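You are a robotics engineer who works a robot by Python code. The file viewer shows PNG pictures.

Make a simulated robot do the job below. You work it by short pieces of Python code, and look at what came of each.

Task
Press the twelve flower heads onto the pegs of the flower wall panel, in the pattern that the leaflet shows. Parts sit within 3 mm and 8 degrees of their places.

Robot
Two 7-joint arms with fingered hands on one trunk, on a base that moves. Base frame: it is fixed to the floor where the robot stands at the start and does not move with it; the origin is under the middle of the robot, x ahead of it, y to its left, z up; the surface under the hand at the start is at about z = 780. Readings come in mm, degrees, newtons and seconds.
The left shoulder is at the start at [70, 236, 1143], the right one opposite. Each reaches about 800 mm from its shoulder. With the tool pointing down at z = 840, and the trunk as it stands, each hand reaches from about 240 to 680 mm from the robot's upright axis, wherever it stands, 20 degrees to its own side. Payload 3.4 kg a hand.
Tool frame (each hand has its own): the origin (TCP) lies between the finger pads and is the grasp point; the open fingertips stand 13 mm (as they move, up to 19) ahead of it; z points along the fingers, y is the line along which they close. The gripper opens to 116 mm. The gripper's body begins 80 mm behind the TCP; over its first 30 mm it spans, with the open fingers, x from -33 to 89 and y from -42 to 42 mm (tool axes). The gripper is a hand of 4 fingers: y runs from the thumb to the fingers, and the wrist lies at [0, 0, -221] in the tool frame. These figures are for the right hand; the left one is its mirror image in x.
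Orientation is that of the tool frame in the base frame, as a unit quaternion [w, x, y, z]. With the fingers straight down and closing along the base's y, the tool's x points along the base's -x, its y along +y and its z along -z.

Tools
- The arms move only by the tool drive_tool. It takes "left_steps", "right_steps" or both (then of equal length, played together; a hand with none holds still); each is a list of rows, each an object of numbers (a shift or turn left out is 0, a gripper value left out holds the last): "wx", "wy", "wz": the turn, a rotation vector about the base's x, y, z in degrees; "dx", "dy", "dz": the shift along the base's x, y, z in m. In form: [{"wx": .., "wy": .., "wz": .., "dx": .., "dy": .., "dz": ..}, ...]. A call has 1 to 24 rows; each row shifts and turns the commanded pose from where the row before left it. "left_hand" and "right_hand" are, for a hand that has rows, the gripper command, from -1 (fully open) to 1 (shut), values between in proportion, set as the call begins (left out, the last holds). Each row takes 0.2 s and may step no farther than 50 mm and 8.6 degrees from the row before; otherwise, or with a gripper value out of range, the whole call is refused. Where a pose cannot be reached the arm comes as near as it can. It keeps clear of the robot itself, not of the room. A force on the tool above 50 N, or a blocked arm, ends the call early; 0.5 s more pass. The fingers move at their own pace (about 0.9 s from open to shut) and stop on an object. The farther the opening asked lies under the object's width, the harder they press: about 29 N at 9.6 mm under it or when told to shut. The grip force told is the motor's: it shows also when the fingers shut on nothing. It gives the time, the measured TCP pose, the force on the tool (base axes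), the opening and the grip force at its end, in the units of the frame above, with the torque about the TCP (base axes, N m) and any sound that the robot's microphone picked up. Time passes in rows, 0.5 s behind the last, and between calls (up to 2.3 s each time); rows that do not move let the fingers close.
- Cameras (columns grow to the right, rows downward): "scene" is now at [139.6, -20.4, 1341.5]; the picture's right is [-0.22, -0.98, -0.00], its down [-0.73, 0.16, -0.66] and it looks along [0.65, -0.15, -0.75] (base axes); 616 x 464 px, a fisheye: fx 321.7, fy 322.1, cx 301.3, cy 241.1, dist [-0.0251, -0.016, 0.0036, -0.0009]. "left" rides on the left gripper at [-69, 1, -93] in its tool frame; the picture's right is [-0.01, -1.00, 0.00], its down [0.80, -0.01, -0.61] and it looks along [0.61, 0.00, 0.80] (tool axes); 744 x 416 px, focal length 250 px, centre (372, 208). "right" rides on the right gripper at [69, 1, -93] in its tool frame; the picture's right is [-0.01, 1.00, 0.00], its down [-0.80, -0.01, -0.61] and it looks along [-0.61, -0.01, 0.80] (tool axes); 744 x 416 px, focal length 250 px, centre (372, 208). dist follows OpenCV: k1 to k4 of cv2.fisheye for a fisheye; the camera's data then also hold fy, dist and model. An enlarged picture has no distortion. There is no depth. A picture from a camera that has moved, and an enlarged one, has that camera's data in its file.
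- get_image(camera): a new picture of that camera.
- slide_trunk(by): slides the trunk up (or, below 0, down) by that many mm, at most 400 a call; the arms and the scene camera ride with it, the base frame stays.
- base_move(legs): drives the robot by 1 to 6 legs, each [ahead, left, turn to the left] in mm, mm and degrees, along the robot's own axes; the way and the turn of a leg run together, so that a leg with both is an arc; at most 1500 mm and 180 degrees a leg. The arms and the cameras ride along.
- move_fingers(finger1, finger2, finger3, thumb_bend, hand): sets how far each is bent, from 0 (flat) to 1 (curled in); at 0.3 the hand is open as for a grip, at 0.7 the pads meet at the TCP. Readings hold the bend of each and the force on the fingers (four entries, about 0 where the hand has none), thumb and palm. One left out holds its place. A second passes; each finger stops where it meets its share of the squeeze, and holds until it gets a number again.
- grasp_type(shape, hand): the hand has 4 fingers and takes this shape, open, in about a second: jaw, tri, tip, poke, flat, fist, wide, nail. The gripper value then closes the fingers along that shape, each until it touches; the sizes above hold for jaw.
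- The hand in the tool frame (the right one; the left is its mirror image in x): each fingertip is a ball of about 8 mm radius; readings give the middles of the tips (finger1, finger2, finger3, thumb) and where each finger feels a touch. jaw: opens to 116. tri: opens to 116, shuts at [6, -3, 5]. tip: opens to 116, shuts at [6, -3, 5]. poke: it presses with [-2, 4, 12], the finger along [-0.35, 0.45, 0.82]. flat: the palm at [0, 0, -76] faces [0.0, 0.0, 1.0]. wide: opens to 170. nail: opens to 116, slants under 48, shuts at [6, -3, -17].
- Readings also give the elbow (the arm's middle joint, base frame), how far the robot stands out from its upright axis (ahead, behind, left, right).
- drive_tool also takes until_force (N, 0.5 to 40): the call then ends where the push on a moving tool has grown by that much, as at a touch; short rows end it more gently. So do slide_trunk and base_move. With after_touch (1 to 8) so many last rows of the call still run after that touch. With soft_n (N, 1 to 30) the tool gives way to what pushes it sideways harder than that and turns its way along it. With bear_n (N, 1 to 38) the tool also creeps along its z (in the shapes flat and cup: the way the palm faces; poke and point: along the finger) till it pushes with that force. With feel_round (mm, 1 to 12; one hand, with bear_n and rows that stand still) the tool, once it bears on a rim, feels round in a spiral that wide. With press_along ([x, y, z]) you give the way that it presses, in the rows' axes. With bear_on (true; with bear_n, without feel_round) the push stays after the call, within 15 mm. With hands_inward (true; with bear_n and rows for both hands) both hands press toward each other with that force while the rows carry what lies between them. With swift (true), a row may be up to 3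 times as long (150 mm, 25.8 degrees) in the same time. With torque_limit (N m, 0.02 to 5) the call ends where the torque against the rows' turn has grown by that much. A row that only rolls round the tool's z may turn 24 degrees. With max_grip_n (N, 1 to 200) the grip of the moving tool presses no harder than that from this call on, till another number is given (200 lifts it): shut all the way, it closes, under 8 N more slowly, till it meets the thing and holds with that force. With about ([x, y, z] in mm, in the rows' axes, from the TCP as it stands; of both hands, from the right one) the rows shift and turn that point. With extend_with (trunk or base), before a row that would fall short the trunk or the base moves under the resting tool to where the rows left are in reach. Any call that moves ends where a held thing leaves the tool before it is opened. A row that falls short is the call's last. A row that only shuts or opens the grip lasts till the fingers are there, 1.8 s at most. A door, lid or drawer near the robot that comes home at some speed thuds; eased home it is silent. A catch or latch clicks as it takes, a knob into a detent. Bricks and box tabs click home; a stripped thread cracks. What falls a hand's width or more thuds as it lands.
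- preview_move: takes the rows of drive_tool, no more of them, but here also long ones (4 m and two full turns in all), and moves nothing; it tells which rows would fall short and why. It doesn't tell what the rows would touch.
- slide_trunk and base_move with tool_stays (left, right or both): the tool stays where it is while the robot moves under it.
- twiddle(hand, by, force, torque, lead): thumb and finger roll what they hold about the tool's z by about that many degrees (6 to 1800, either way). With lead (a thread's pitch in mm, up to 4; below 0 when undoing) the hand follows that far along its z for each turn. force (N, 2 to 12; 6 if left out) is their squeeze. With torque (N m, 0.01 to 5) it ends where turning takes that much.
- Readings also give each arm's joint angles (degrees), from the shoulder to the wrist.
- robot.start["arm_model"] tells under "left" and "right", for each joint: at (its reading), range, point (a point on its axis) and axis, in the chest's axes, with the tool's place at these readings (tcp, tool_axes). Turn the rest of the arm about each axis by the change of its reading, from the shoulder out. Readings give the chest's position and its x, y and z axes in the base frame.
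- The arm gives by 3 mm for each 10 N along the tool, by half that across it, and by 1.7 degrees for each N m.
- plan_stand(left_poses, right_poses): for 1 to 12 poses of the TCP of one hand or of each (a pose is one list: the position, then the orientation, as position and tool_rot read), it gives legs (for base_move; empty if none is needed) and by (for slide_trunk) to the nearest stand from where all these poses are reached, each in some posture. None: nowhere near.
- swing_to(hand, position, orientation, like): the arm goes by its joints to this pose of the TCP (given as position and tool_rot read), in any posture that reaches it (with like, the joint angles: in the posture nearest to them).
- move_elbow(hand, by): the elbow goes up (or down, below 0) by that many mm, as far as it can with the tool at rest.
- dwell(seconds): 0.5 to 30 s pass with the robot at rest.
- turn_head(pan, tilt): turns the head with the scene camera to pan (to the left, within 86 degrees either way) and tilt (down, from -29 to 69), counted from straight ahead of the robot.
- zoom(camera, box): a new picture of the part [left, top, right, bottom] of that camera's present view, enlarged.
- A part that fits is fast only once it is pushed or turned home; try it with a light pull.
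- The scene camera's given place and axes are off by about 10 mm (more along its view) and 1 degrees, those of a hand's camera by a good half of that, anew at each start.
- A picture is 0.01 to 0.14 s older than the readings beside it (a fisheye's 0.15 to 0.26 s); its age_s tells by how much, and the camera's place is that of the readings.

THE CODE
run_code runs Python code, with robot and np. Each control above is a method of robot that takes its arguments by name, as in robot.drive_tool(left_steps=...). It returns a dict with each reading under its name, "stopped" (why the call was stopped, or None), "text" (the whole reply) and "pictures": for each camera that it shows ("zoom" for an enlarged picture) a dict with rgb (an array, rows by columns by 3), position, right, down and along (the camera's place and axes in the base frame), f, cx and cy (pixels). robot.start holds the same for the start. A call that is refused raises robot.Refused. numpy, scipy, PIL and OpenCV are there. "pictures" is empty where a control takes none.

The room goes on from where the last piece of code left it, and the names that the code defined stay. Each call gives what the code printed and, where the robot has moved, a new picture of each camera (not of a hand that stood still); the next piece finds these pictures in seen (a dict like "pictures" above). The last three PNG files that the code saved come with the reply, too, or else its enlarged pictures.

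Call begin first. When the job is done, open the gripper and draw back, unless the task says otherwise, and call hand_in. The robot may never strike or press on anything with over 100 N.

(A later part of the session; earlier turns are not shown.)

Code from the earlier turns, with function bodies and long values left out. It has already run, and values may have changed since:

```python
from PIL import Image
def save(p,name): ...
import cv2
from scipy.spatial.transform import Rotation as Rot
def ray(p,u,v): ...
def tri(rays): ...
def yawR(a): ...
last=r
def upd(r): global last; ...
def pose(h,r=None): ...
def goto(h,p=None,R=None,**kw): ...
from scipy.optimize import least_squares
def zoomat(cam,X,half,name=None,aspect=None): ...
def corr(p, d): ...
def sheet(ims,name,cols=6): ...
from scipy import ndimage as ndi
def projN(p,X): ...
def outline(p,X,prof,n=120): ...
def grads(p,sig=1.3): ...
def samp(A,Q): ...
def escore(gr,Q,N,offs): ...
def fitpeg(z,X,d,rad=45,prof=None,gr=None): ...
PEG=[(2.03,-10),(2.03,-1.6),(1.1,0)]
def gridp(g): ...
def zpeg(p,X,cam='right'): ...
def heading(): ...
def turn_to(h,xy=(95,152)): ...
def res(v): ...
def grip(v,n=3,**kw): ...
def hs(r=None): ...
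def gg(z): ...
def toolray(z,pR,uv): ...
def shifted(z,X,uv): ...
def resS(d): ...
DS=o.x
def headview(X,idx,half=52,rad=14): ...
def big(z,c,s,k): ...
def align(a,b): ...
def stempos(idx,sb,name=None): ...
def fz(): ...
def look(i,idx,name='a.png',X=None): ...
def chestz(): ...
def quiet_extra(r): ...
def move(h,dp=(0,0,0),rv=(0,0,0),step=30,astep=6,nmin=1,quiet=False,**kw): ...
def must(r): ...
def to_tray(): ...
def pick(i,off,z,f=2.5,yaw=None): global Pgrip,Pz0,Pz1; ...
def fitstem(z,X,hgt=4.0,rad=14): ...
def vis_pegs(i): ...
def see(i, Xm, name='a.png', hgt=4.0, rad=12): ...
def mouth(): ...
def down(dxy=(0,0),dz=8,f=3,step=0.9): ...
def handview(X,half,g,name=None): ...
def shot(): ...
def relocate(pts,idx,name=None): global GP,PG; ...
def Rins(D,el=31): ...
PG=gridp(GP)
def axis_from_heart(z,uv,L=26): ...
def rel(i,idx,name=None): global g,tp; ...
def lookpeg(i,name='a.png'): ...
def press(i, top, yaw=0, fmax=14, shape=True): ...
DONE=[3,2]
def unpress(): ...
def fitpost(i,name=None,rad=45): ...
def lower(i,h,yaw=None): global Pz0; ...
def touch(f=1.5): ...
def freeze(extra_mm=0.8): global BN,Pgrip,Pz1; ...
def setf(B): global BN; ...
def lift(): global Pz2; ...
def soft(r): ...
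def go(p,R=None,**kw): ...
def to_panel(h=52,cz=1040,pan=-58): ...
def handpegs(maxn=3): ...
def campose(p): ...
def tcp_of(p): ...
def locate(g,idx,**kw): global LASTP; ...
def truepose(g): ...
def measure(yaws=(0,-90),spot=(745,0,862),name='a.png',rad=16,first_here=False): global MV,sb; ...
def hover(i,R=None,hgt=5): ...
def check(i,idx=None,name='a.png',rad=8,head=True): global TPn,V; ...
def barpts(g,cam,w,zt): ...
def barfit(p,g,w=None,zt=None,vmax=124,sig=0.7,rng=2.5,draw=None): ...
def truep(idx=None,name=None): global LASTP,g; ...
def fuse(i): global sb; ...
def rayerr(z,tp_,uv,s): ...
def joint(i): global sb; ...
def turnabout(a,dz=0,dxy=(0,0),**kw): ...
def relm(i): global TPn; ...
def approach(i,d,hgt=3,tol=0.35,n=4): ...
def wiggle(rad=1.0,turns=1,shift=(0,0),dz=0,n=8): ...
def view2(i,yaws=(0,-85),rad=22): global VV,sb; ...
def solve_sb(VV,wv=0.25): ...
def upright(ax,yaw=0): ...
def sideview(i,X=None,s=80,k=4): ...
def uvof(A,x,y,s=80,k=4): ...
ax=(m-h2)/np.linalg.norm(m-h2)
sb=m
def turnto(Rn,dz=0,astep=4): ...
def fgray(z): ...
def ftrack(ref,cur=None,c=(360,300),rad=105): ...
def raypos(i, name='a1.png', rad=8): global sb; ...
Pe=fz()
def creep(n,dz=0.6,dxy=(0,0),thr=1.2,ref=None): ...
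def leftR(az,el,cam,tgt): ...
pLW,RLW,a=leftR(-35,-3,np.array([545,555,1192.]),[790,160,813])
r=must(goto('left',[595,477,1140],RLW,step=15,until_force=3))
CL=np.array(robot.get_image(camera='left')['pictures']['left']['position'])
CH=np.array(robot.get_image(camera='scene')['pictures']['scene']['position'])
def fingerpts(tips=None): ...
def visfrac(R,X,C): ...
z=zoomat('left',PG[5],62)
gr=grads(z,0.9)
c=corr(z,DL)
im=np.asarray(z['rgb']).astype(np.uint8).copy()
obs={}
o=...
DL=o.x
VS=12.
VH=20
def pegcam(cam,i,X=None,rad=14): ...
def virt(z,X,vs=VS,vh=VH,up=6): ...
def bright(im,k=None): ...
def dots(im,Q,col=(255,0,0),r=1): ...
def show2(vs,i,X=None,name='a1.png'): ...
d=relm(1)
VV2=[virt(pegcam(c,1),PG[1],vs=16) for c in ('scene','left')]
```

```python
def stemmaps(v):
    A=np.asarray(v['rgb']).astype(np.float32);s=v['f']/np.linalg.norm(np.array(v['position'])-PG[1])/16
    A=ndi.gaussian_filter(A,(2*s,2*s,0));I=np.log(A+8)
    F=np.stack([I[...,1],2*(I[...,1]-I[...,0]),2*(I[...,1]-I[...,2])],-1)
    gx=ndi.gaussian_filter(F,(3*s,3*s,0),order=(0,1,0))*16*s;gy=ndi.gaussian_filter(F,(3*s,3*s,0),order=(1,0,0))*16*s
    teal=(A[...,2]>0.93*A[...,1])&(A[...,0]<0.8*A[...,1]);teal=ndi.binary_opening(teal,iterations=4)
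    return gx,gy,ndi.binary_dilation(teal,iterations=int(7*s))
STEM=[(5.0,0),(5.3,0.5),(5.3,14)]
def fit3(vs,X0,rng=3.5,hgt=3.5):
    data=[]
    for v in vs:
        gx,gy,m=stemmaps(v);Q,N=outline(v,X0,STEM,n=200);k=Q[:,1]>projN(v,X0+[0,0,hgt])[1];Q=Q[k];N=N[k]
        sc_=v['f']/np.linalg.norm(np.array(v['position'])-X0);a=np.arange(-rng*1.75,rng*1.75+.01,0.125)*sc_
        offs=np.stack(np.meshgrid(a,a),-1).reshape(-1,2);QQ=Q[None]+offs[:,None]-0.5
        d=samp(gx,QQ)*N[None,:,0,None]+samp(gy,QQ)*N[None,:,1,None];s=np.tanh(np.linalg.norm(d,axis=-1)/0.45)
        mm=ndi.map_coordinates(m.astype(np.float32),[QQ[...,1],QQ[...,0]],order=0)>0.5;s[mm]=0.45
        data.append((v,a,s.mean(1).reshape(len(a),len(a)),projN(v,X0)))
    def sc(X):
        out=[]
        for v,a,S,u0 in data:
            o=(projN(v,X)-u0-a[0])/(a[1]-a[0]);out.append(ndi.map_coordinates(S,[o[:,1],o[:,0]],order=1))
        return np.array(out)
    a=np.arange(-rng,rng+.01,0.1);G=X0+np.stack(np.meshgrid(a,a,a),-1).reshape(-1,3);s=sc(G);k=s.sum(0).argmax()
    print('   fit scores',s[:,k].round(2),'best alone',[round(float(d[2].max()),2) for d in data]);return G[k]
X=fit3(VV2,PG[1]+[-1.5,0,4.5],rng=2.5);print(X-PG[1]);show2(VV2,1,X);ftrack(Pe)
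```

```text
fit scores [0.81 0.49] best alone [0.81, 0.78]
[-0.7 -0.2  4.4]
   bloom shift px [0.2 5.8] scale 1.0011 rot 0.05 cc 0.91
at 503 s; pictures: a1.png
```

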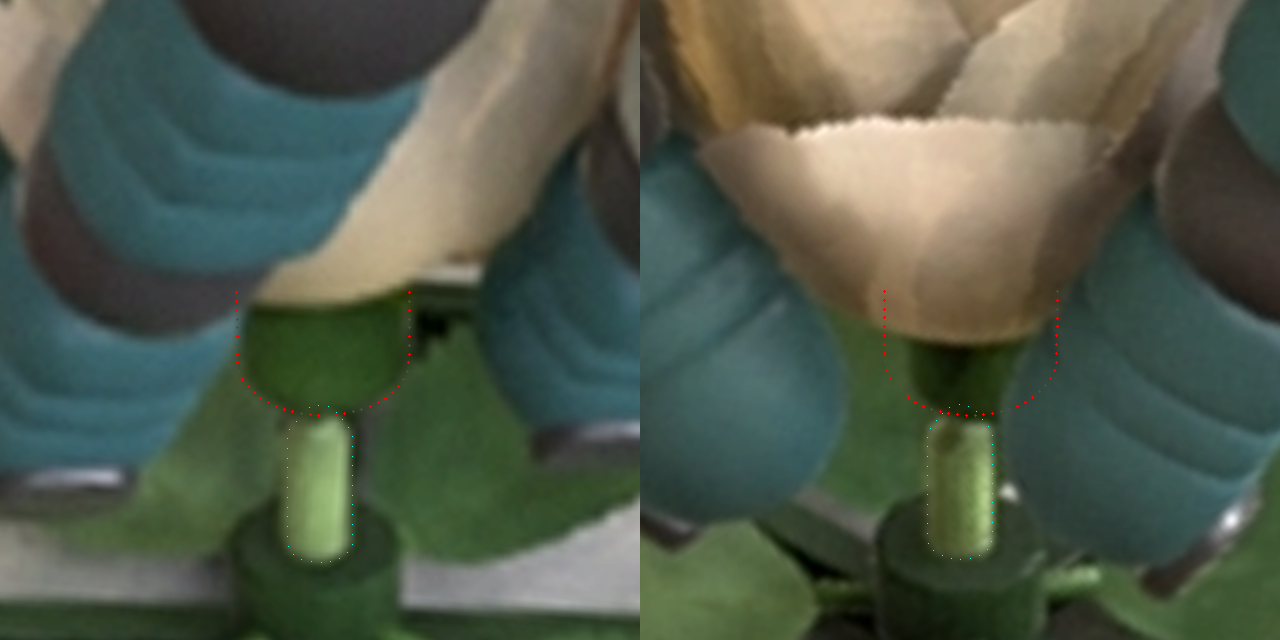

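```python
def fit2(v,X0,rng=4.5,hgt=3.5):
    gx,gy,m=stemmaps(v);Q,N=outline(v,X0,STEM,n=200);k=Q[:,1]>projN(v,X0+[0,0,hgt])[1];Q=Q[k];N=N[k]
    sc_=v['f']/np.linalg.norm(np.array(v['position'])-X0);a=np.arange(-rng,rng+.01,0.0625)*sc_
    offs=np.stack(np.meshgrid(a,a),-1).reshape(-1,2);QQ=Q[None]+offs[:,None]-0.5
    d=samp(gx,QQ)*N[None,:,0,None]+samp(gy,QQ)*N[None,:,1,None];s=np.tanh(np.linalg.norm(d,axis=-1)/0.45)
    mm=ndi.map_coordinates(m.astype(np.float32),[QQ[...,1],QQ[...,0]],order=0)>0.5;s[mm]=0.45;s=s.mean(1);o=offs[s.argmax()]
    return projN(v,X0)+o,s.max(),Q+o
ims=[];us=[]
for v in VV2:
    u,s,Q=fit2(v,PG[1]+[-1.5,0,4.5]);us.append(u);print((u-[v['cx'],v['cy']])/16*[1,-1],s)
    im=(255*(np.asarray(v['rgb'])/140.).clip(0,1)**0.7).astype(np.uint8);dots(im,Q[::3],r=0);ims.append(cv2.resize(im[260:580,160:480],None,fx=2,fy=2))
sheet(ims,'a1.png',2);X,e=tri([ray(v,*u) for v,u in zip(VV2,us)]);print(X-PG[1],e)
```

```text
[0.32 3.28] 0.8158582568691104
[-0.52  7.01] 0.7779768766488825
[ 0.81 -0.91  5.67] [np.float64(1.8582049008896693), np.float64(1.8582049008896484)]
at 503 s; pictures: a1.png
```

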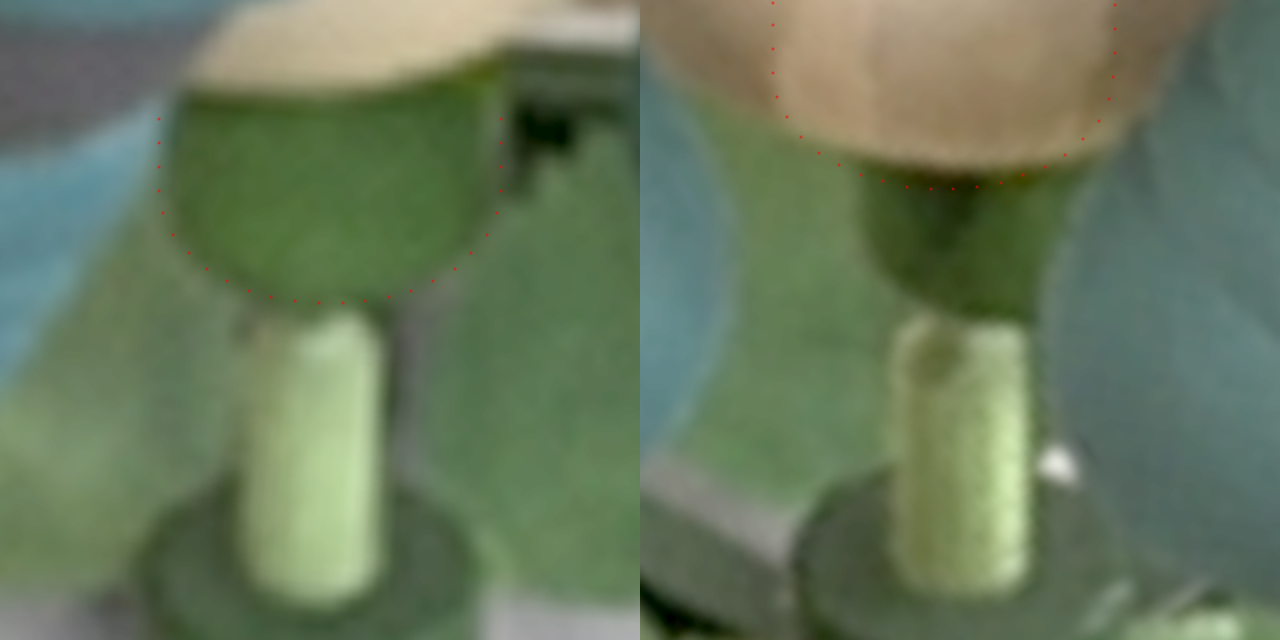

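```python
STEM=[(4.8,0),(5.05,0.4),(5.05,14)]
def gam(im,k=140.): return (255*(np.asarray(im)/k).clip(0,1)**0.7).astype(np.uint8)
def two(i,X=None,name='a1.png',whole='b1.png',top=48):
    global ZZ,VV2
    ZZ=[pegcam(c,i) for c in ('scene','left')];VV2=[virt(z,PG[i],vs=16) for z in ZZ];draw2(i,X,name,whole,top)
def draw2(i,X=None,name='a1.png',whole='b1.png',top=48):
    ims=[]
    for z in ZZ:
        v=virt(z,PG[i],vs=30,vh=10,up=1);im=gam(v['rgb'],np.percentile(v['rgb'],97)*1.05)
        for k in range(-9,10): 
            x=int(v['cx']+30*k);cv2.line(im,(x,0),(x,14 if k%5==0 else 7),(255,255,0),1);y=int(v['cy']+30*k);cv2.line(im,(0,y),(14 if k%5==0 else 7,y),(255,255,0),1)
        Q,N=outline(v,PG[i],PEG,n=40);dots(im,Q,(0,255,255),1)
        if X is not None:
            Q,N=outline(v,X,STEM,n=80);dots(im,Q[Q[:,1]>projN(v,X+[0,0,6])[1]],(255,0,0),1)
        ims.append(im)
    sheet(ims,name,2)
    if whole:
        ims=[]
        for z in ZZ:
            v=virt(z,PG[i],vs=8,vh=38,up=22);im=gam(v['rgb'],170.)
            if X is not None: dots(im,projN(v,X+np.arange(0,top+1,3)[:,None]*[0,0,1.]),(0,255,255),1)
            ims.append(im)
        sheet(ims,whole,2)
soft(move('right',(2.1,0.3,-2.2),step=1.5,quiet=True));d=relm(1)
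two(1,PG[1]+[0,0,3.0]);ftrack(Pe)
```

```text
bars off [ 0.44 -1.37 -0.89] score 0.52 n 223
   mouth rel tip [ 1.87 -0.16  1.26]
   scene shift [ 7.3 -0.5] n 6 of 7 sd [0.22 0.18]
   left shift [0. 0.] n 5 of 5 sd [0.15 0.15]
   bloom shift px [0.2 5.8] scale 1.0011 rot 0.05 cc 0.91
at 504 s; pictures: scene, a1.png, b1.png
```

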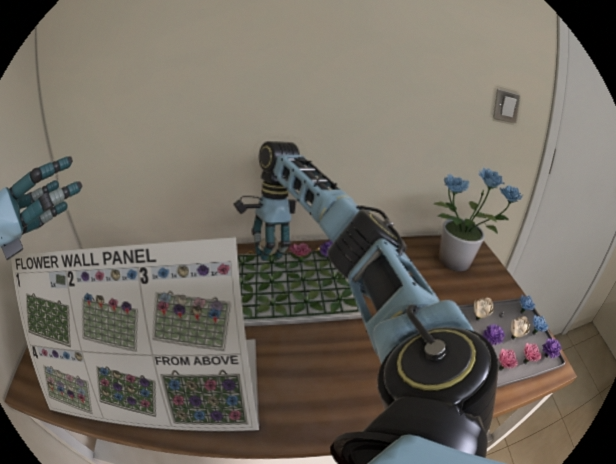

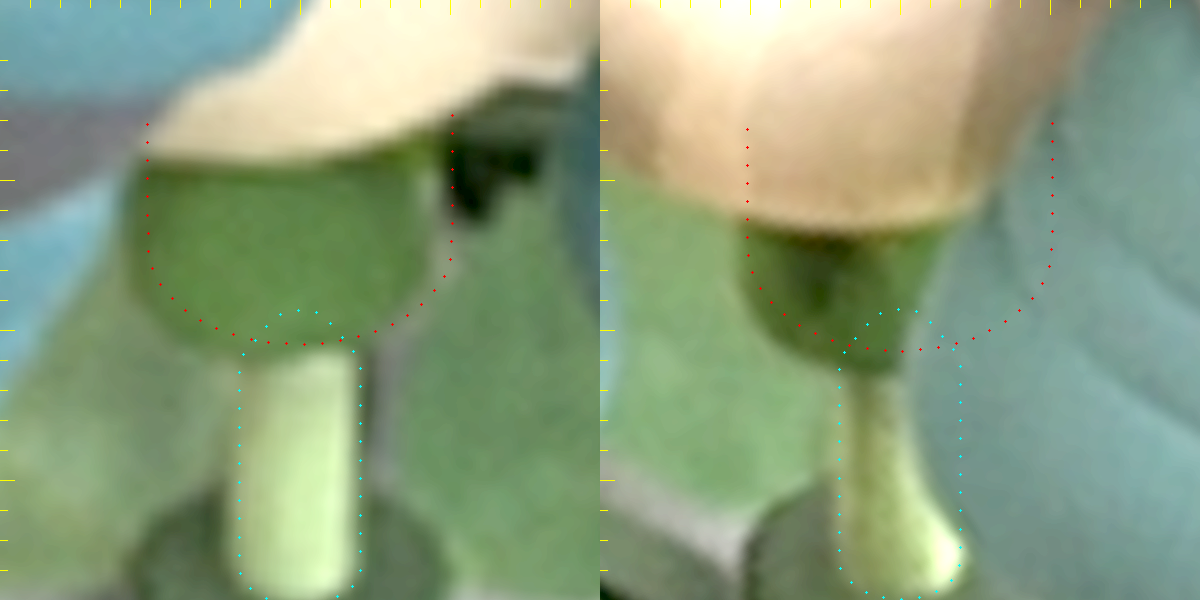

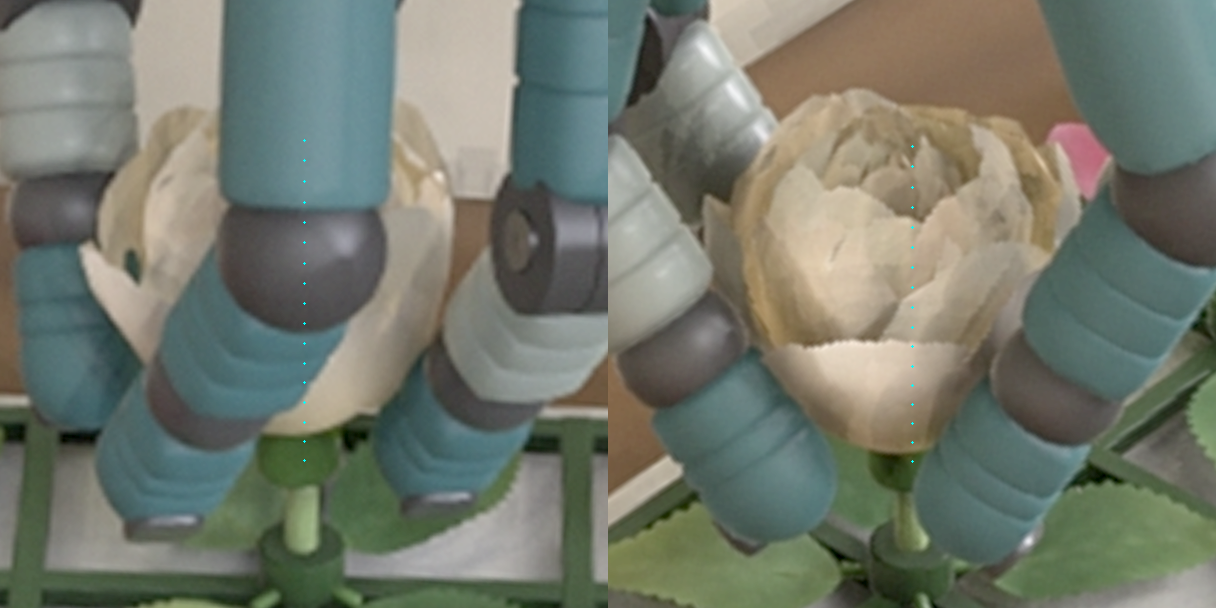

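```python
def setsb(i,d):
    global sb
    sb=TPn[1].inv().apply(PG[i]+np.array(d)-TPn[0]);print('sb',sb)
setsb(1,[-0.24,0.57,2.7])
def tilt(rv,dp=(0,0,0)):
    p,R=pose('right');Rn=Rot.from_rotvec(rv,degrees=True)*R
    return soft(move('right',R.apply(sb)-Rn.apply(sb)+np.array(dp),rv,astep=2,quiet=True))
tilt([4,0,0],(0.24,-0.57,0));d=relm(1)
two(1,PG[1]+[0,0,2.7]);ftrack(Pe)
```

```text
sb [-7.27  3.53 13.72]
bars off [ 0.28 -0.5   0.38] score 0.54 n 275
   mouth rel tip [ 0.08 -0.12  2.58]
   scene shift [ 7.  -0.5] n 6 of 7 sd [0.21 0.16]
   left shift [0.  0.1] n 5 of 5 sd [0.1  0.12]
   bloom shift px [0.2 5.4] scale 1.0011 rot 0.09 cc 0.91
at 505 s; pictures: scene, right, a1.png, b1.png
```

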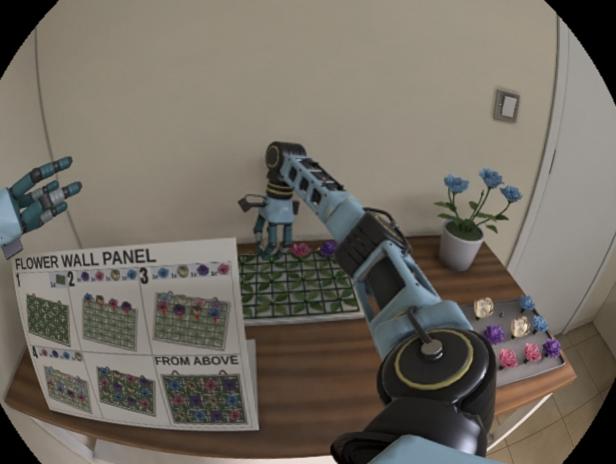

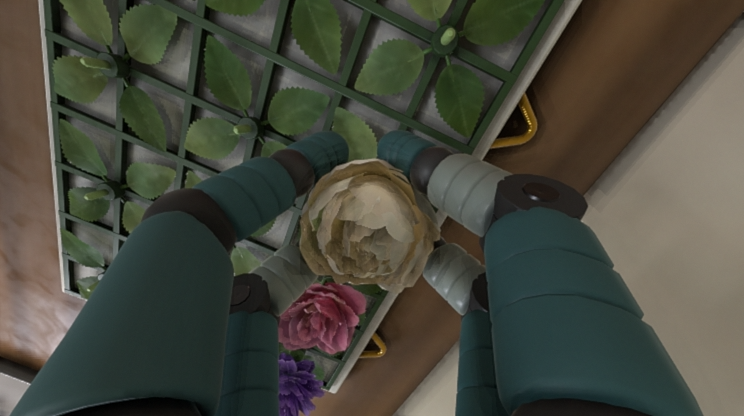

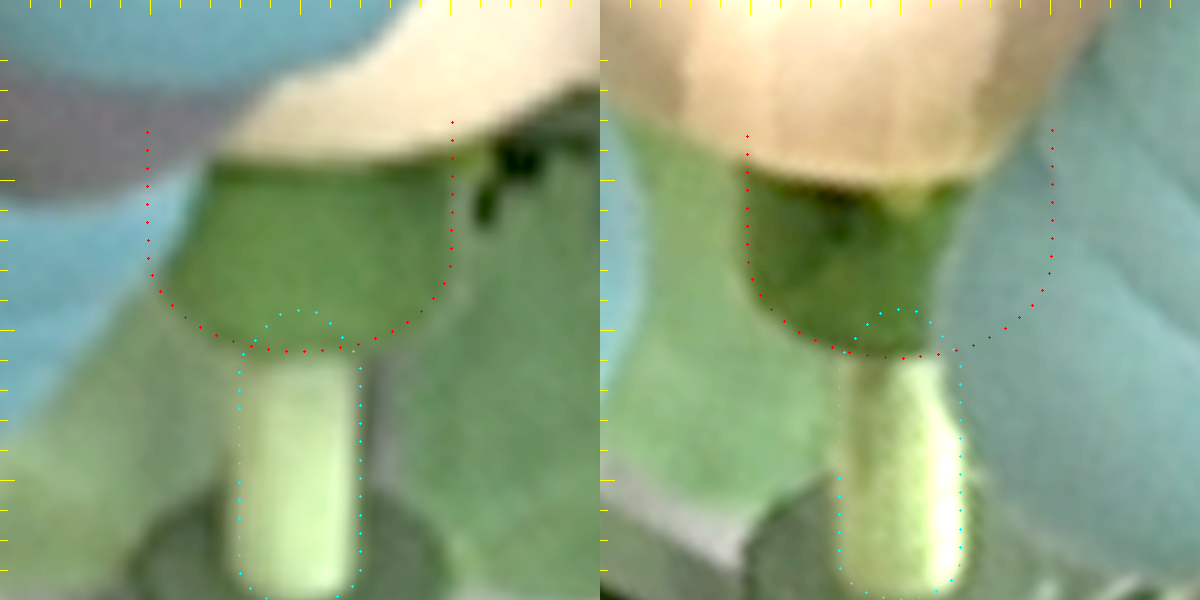

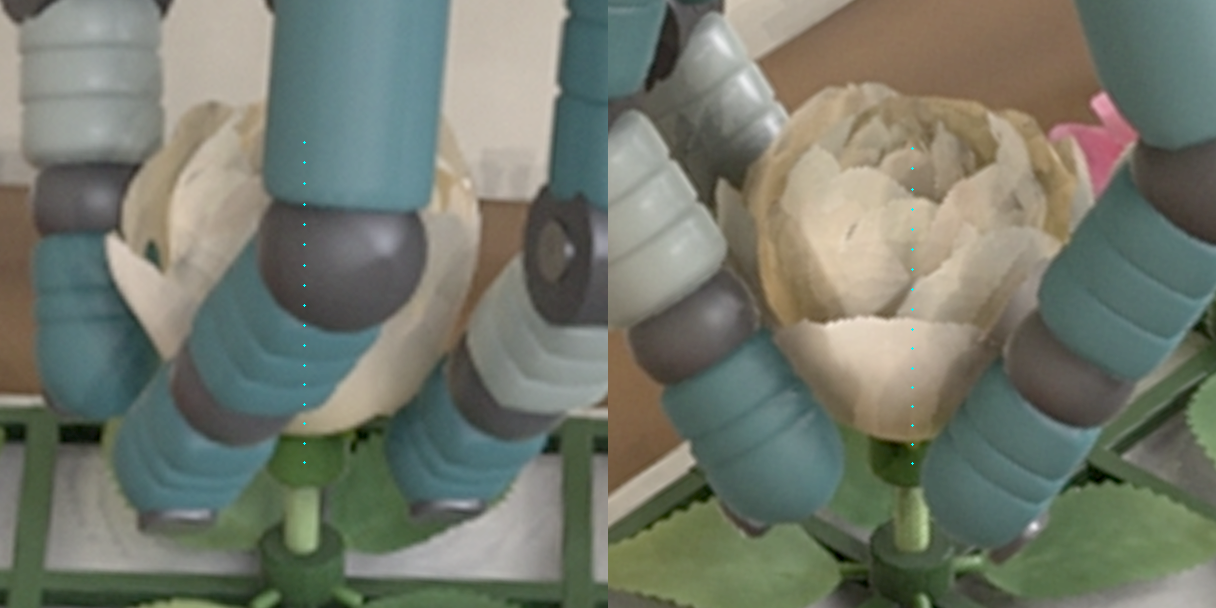

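```python
Pf=fz()
k=creep(5,dz=0.7,dxy=(-0.2,0.15),ref=Pf,thr=2.5);print(k)
two(1,PG[1]+[0,0,-0.8],whole=None)
```

```text
0 z [837.  187.7 830.8] F [-0.7, 0.5, 0.2]   bloom shift px [-0.1 -0.1] scale 1.0000 rot 0.02 cc 1.00
1 z [836.9 187.6 830.6] F [-0.2, 0.1, 0.9]   bloom shift px [-0.  -0.1] scale 1.0001 rot 0.02 cc 1.00
2 z [837.8 186.5 829.7] F [-1.0, -0.5, -0.2]   bloom shift px [-0.1 -0.1] scale 1.0001 rot 0.03 cc 1.00
3 z [835.6 187.4 828.5] F [0.7, 0.9, -0.3]   bloom shift px [ 7.4 52.6] scale 0.9901 rot -2.67 cc 0.31
3
   scene shift [ 7.4 -0.5] n 6 of 6 sd [0.2  0.18]
   left shift [0. 0.] n 4 of 4 sd [0.1  0.09]
at 507 s; pictures: scene, right, a1.png
```

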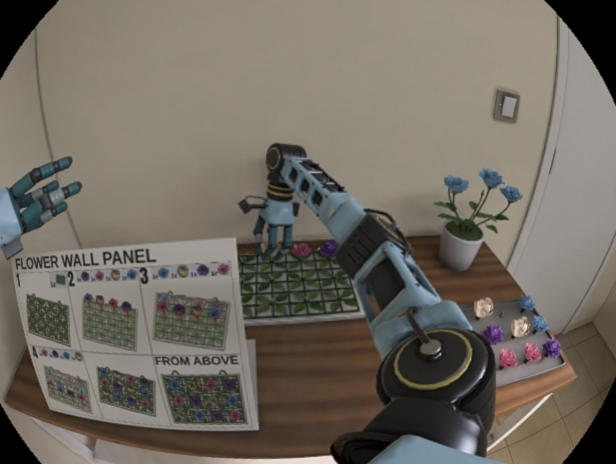

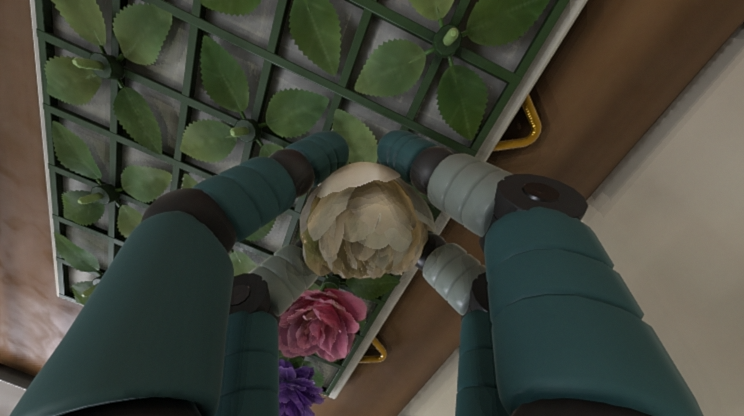

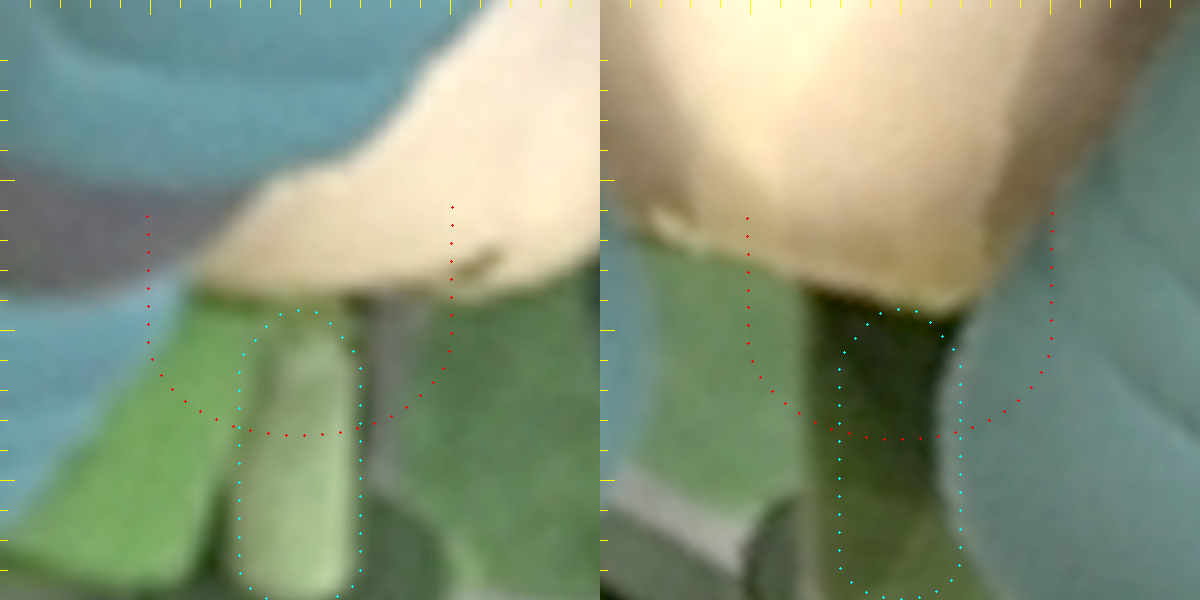

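```python
hs();d=relm(1);two(1,PG[1]+[0,0,-0.8],name='c1.png');save(fz(),'a1.png')
```

```text
w 11.1 g 0.2 ff [0.0, 0.1, 0.2, 0.0, 0.0, 0.1] tips [[18.9, 12.1, 4.8], [-18.6, 14.7, 4.6], [-19.0, -12.1, 3.1], [18.8, -13.6, 5.0]] touch None
bars off [ 0.38 -0.75 -0.72] score 0.56 n 264
   mouth rel tip [-0.78  0.32 -0.75]
   scene shift [ 7.4 -0.5] n 6 of 6 sd [0.2  0.16]
   left shift [0.  0.1] n 4 of 4 sd [0.08 0.13]
at 507 s; pictures: c1.png, b1.png, a1.png
```

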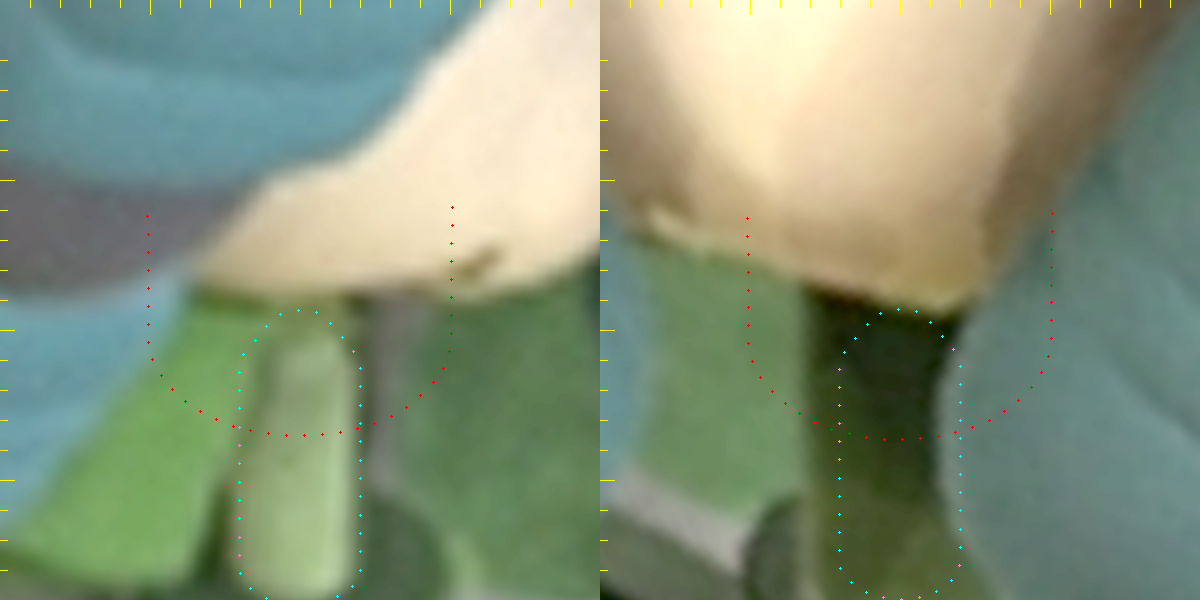

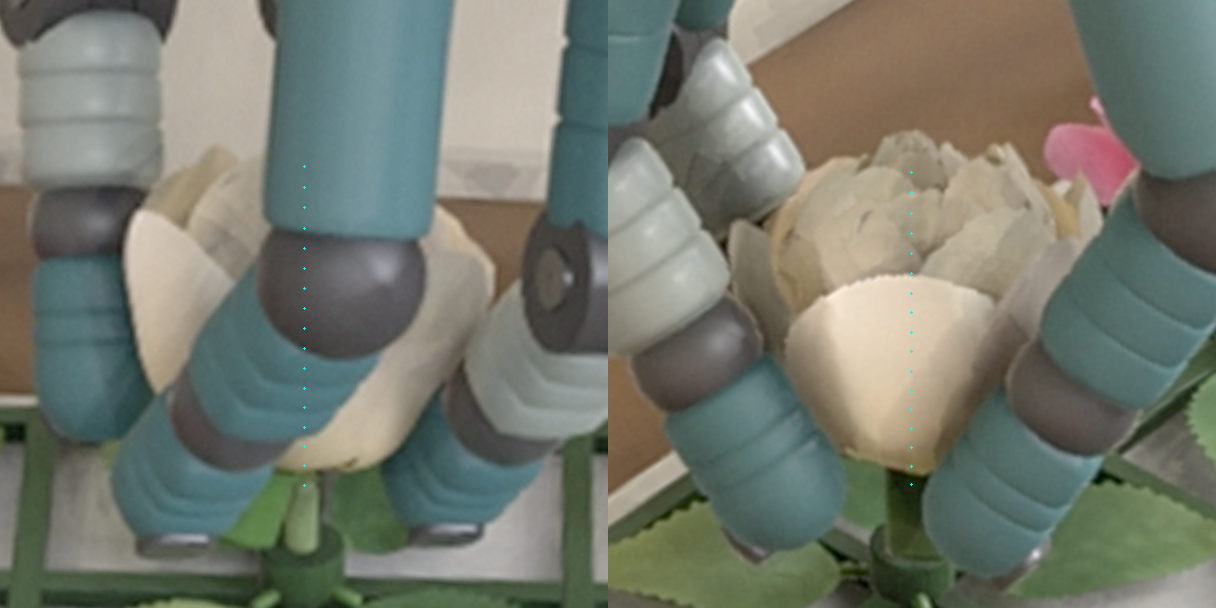

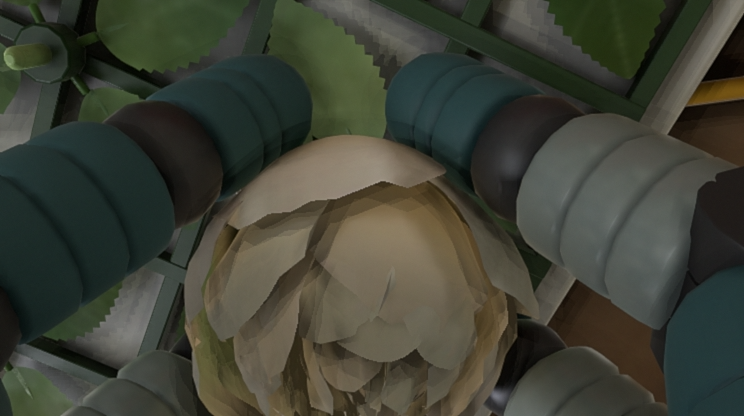

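```python
Pg=fz()
soft(move('right',(0,0,8),step=1.5,quiet=True));ftrack(Pg);soft(move('right',(0,0,12),step=3,quiet=True));ftrack(Pg)
sb=np.array([1.0,0,22.5])
for y in range(-150,61,10):
    R=yawR(y);print(y,visfrac(R,PG[1],CH),visfrac(R,PG[1],CL))
turnto(yawR(-68),astep=2.5);Ph=fz();ftrack(Pg,Ph);d=relm(1)
soft(move('right',(-d[0],-d[1],8-d[2]),step=3,quiet=True));d=relm(1)
two(1,PG[1]+d)
```

```text
bloom shift px [ 0. -0.] scale 0.9999 rot 0.01 cc 1.00
   bloom shift px [ 0.1 -0.1] scale 0.9999 rot 0.02 cc 1.00
-150 ......... oooooooo.
-140 ......... ooooooooo
-130 .oooo.... ....ooooo
-120 .oooooo.. .........
-110 oooooooo. .........
-100 ooooooooo .........
-90 ooooooooo .........
-80 ..ooooooo o........
-70 ...ooo... oooo.....
-60 ....oo... oooooo...
-50 ......... ..ooooooo
-40 ......... ....ooooo
-30 ......... ......ooo
-20 oooo..... .........
-10 oooooo... .........
0 .oooooooo .........
10 ...oooooo .........
20 .....oooo .........
30 ......... oooooo...
40 ......... ooooooooo
50 .oo...... ....ooooo
60 ..oooo... .........
   bloom shift px [0.7 0.1] scale 0.9979 rot 0.02 cc 0.97
bars off [-0.38 -1.72  0.16] score 0.56 n 225
   mouth rel tip [-8.05  7.51 14.9 ]
bars off [ 0.57 -1.69 -0.65] score 0.56 n 192
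   mouth rel tip [-0.46 -0.08  7.41]
   scene shift [ 7.6 -0.6] n 7 of 7 sd [0.26 0.14]
   left shift [-0.1  0.2] n 6 of 6 sd [0.07 0.14]
at 514 s; pictures: scene, right, a1.png, b1.png
```

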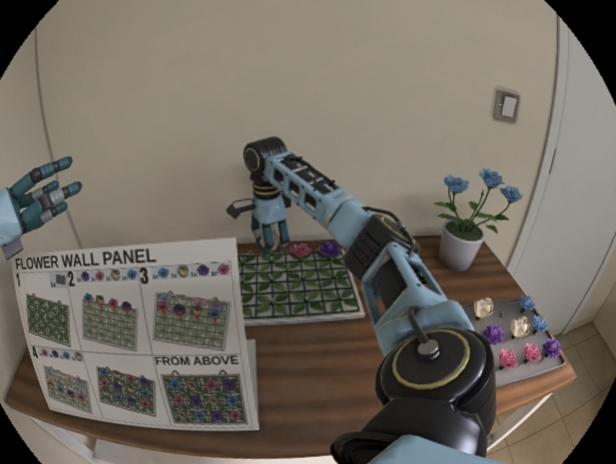

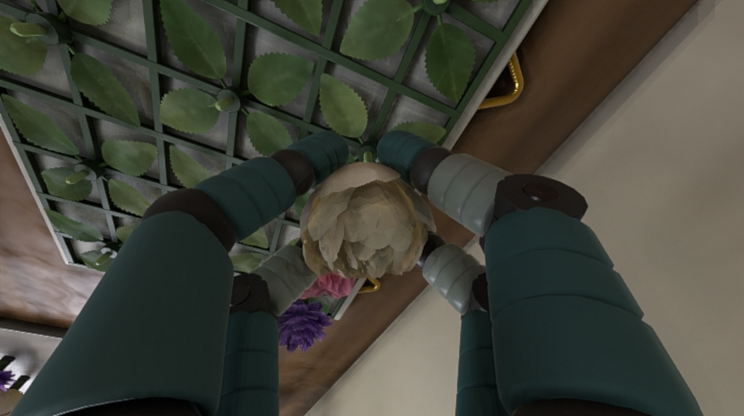

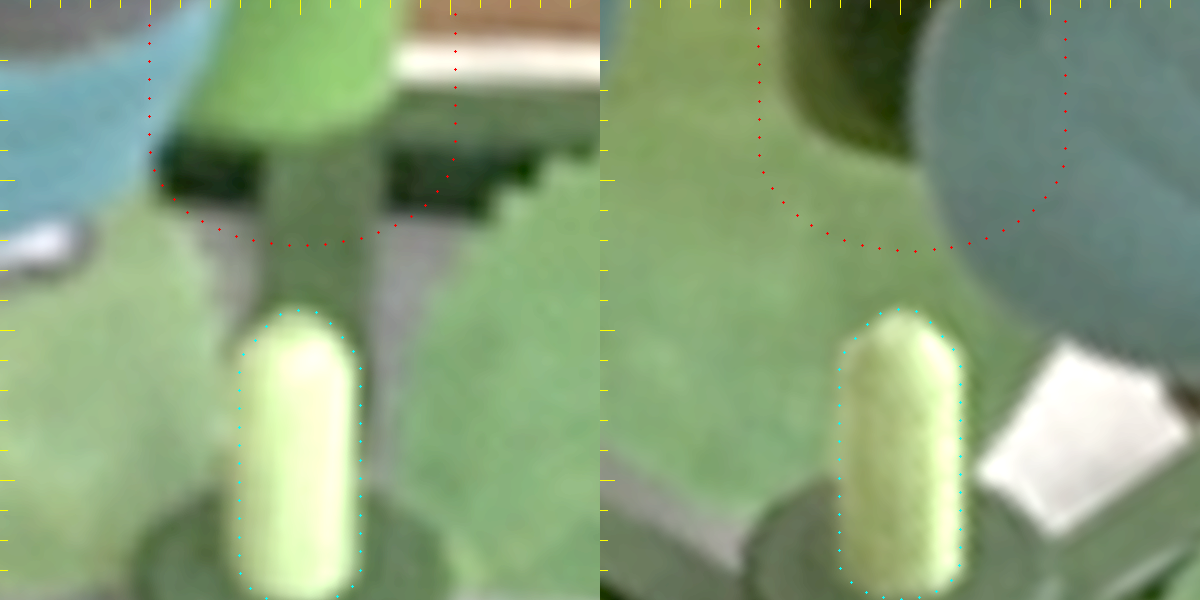

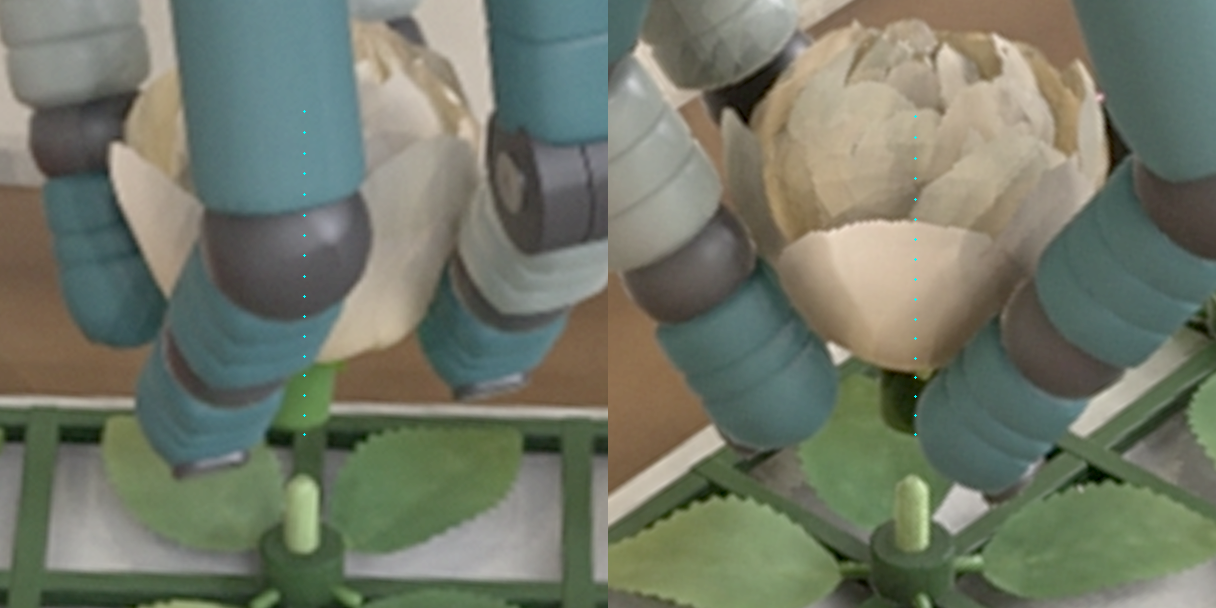

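```python
setsb(1,[-2.96,1.67,13.0])
tilt([-1,-2,0],(2.96,-1.67,-5));soft(move('right',(0,0,-4.5),step=1.5,quiet=True));d=relm(1)
two(1,PG[1]+[0,0,3.5]);ftrack(Ph)
```

```text
sb [ 3.57 -1.65 16.91]
bars off [-0.98 -1.23 -1.26] score 0.54 n 160
   mouth rel tip [0.04 0.54 3.21]
   scene shift [ 7.5 -0.4] n 7 of 7 sd [0.23 0.26]
   left shift [-0.   0.1] n 4 of 4 sd [0.09 0.13]
   bloom shift px [ 0.  -0.1] scale 0.9999 rot 0.01 cc 1.00
at 515 s; pictures: scene, right, a1.png, b1.png
```

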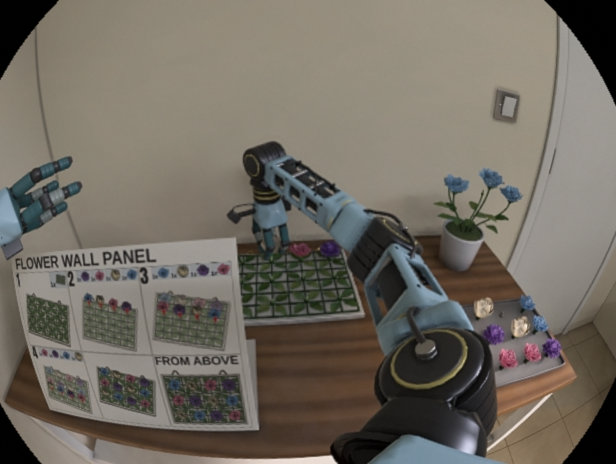

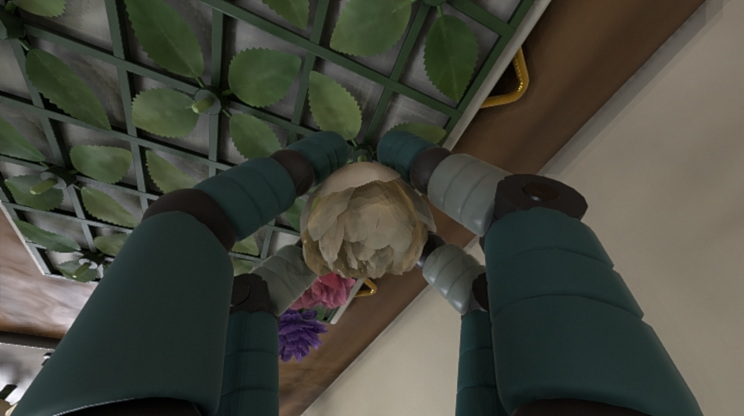

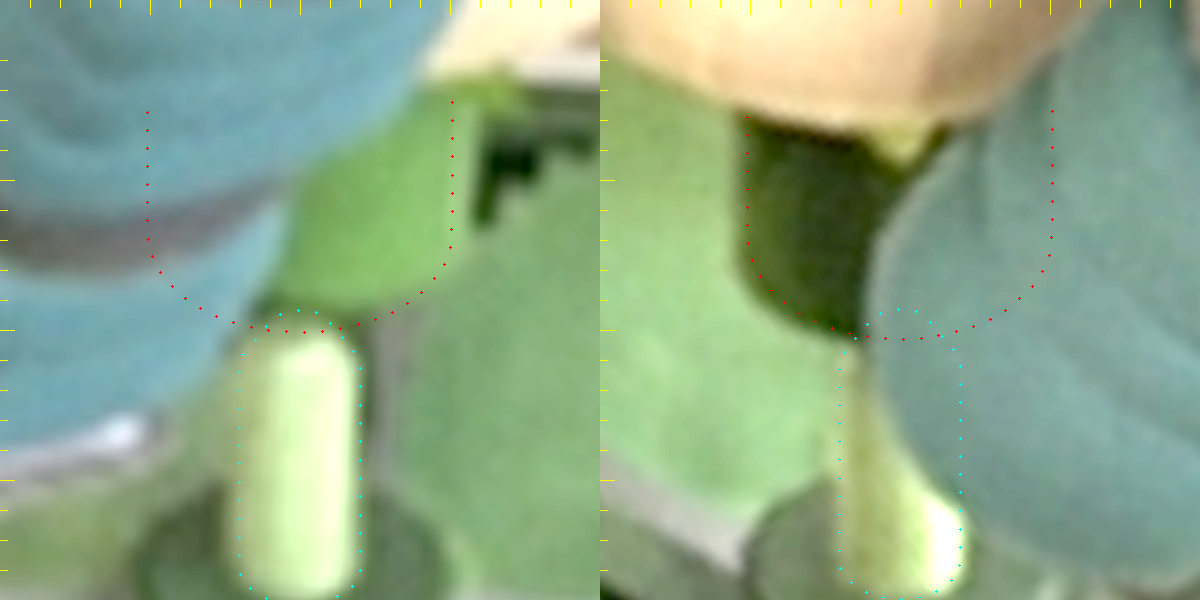

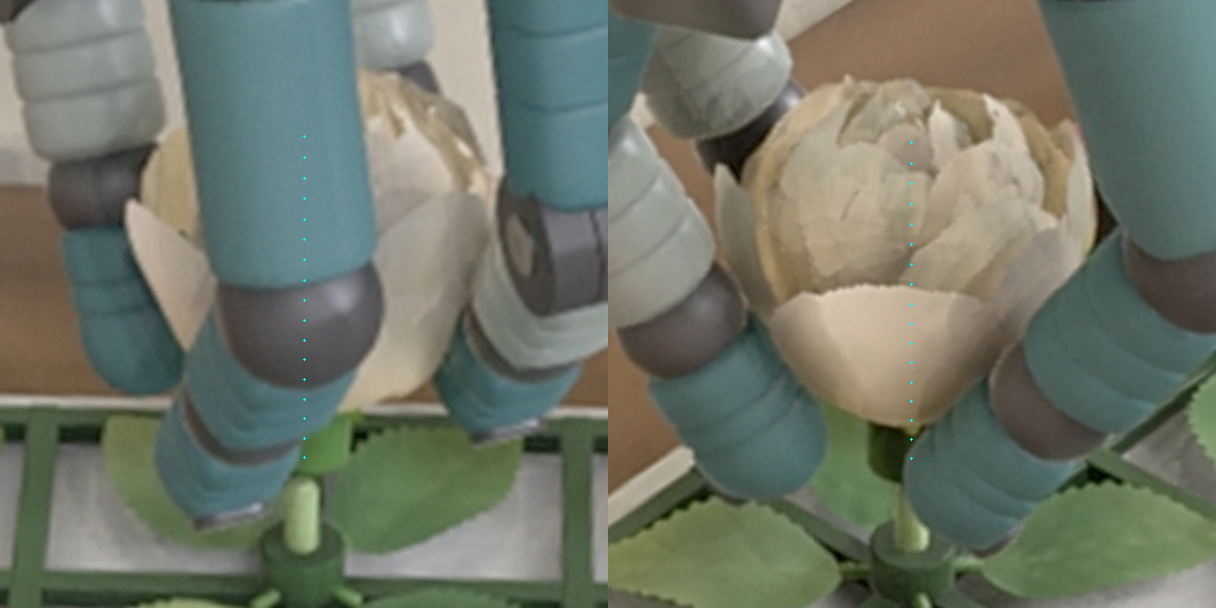

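```python
def rest(t=0.5): return upd(robot.dwell(seconds=t))
print(last['clock'],robot.get_image(camera='scene')['pictures']['scene'].get('age_s'),robot.get_image(camera='left')['pictures']['left'].get('age_s'))
rest(0.6);d=relm(1)
two(1,PG[1]+[0,0,3.5],whole=None);ftrack(Ph)
```

```text
515.4 0.202 0.018
bars off [-0.87 -1.33 -1.32] score 0.52 n 158
   mouth rel tip [0.43 0.19 2.94]
   scene shift [ 7.5 -0.5] n 6 of 7 sd [0.22 0.16]
   left shift [-0.1  0.1] n 4 of 4 sd [0.09 0.1 ]
   bloom shift px [ 0.  -0.1] scale 0.9998 rot 0.01 cc 1.00
at 516 s; pictures: scene, a1.png
```

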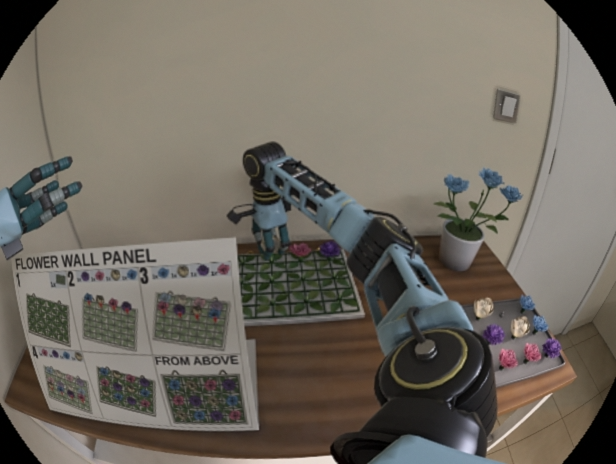

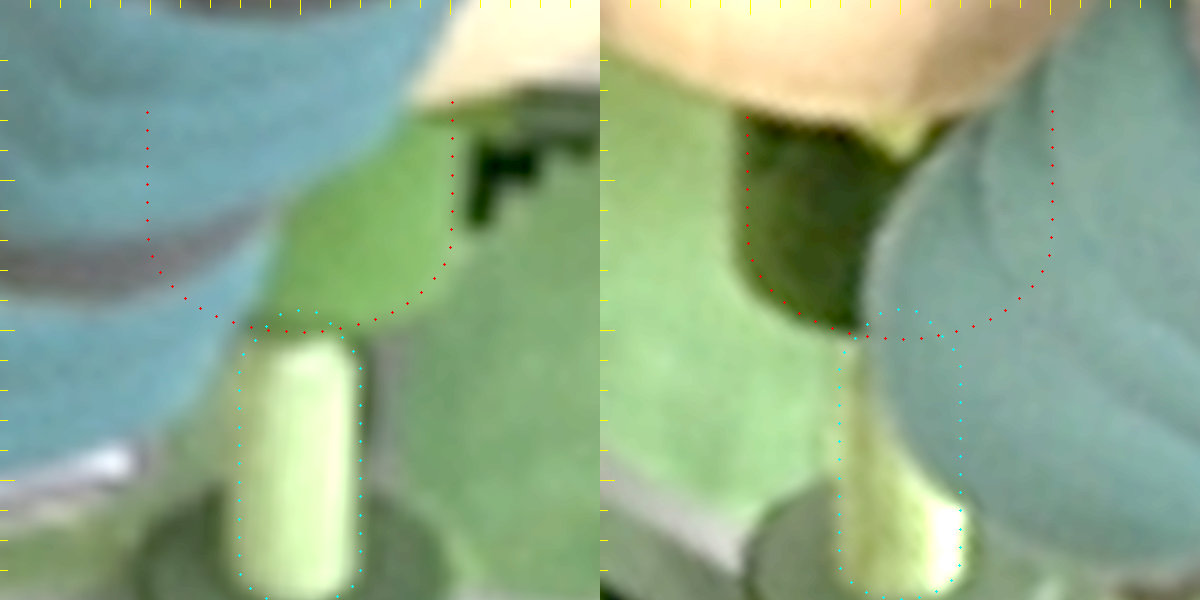

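```python
soft(move('right',(-0.6,0.15,-2.0),step=1,quiet=True));rest();d=relm(1)
two(1,PG[1]+[0,0,1.0],whole=None);ftrack(Ph)
```

```text
bars off [-0.97 -0.62 -0.22] score 0.54 n 158
   mouth rel tip [-0.77  0.75  1.41]
   scene shift [ 7.3 -0.3] n 7 of 7 sd [0.18 0.31]
   left shift [0. 0.] n 5 of 5 sd [0.13 0.14]
   bloom shift px [ 0.  -0.1] scale 0.9999 rot 0.01 cc 1.00
at 517 s; pictures: scene, a1.png
```

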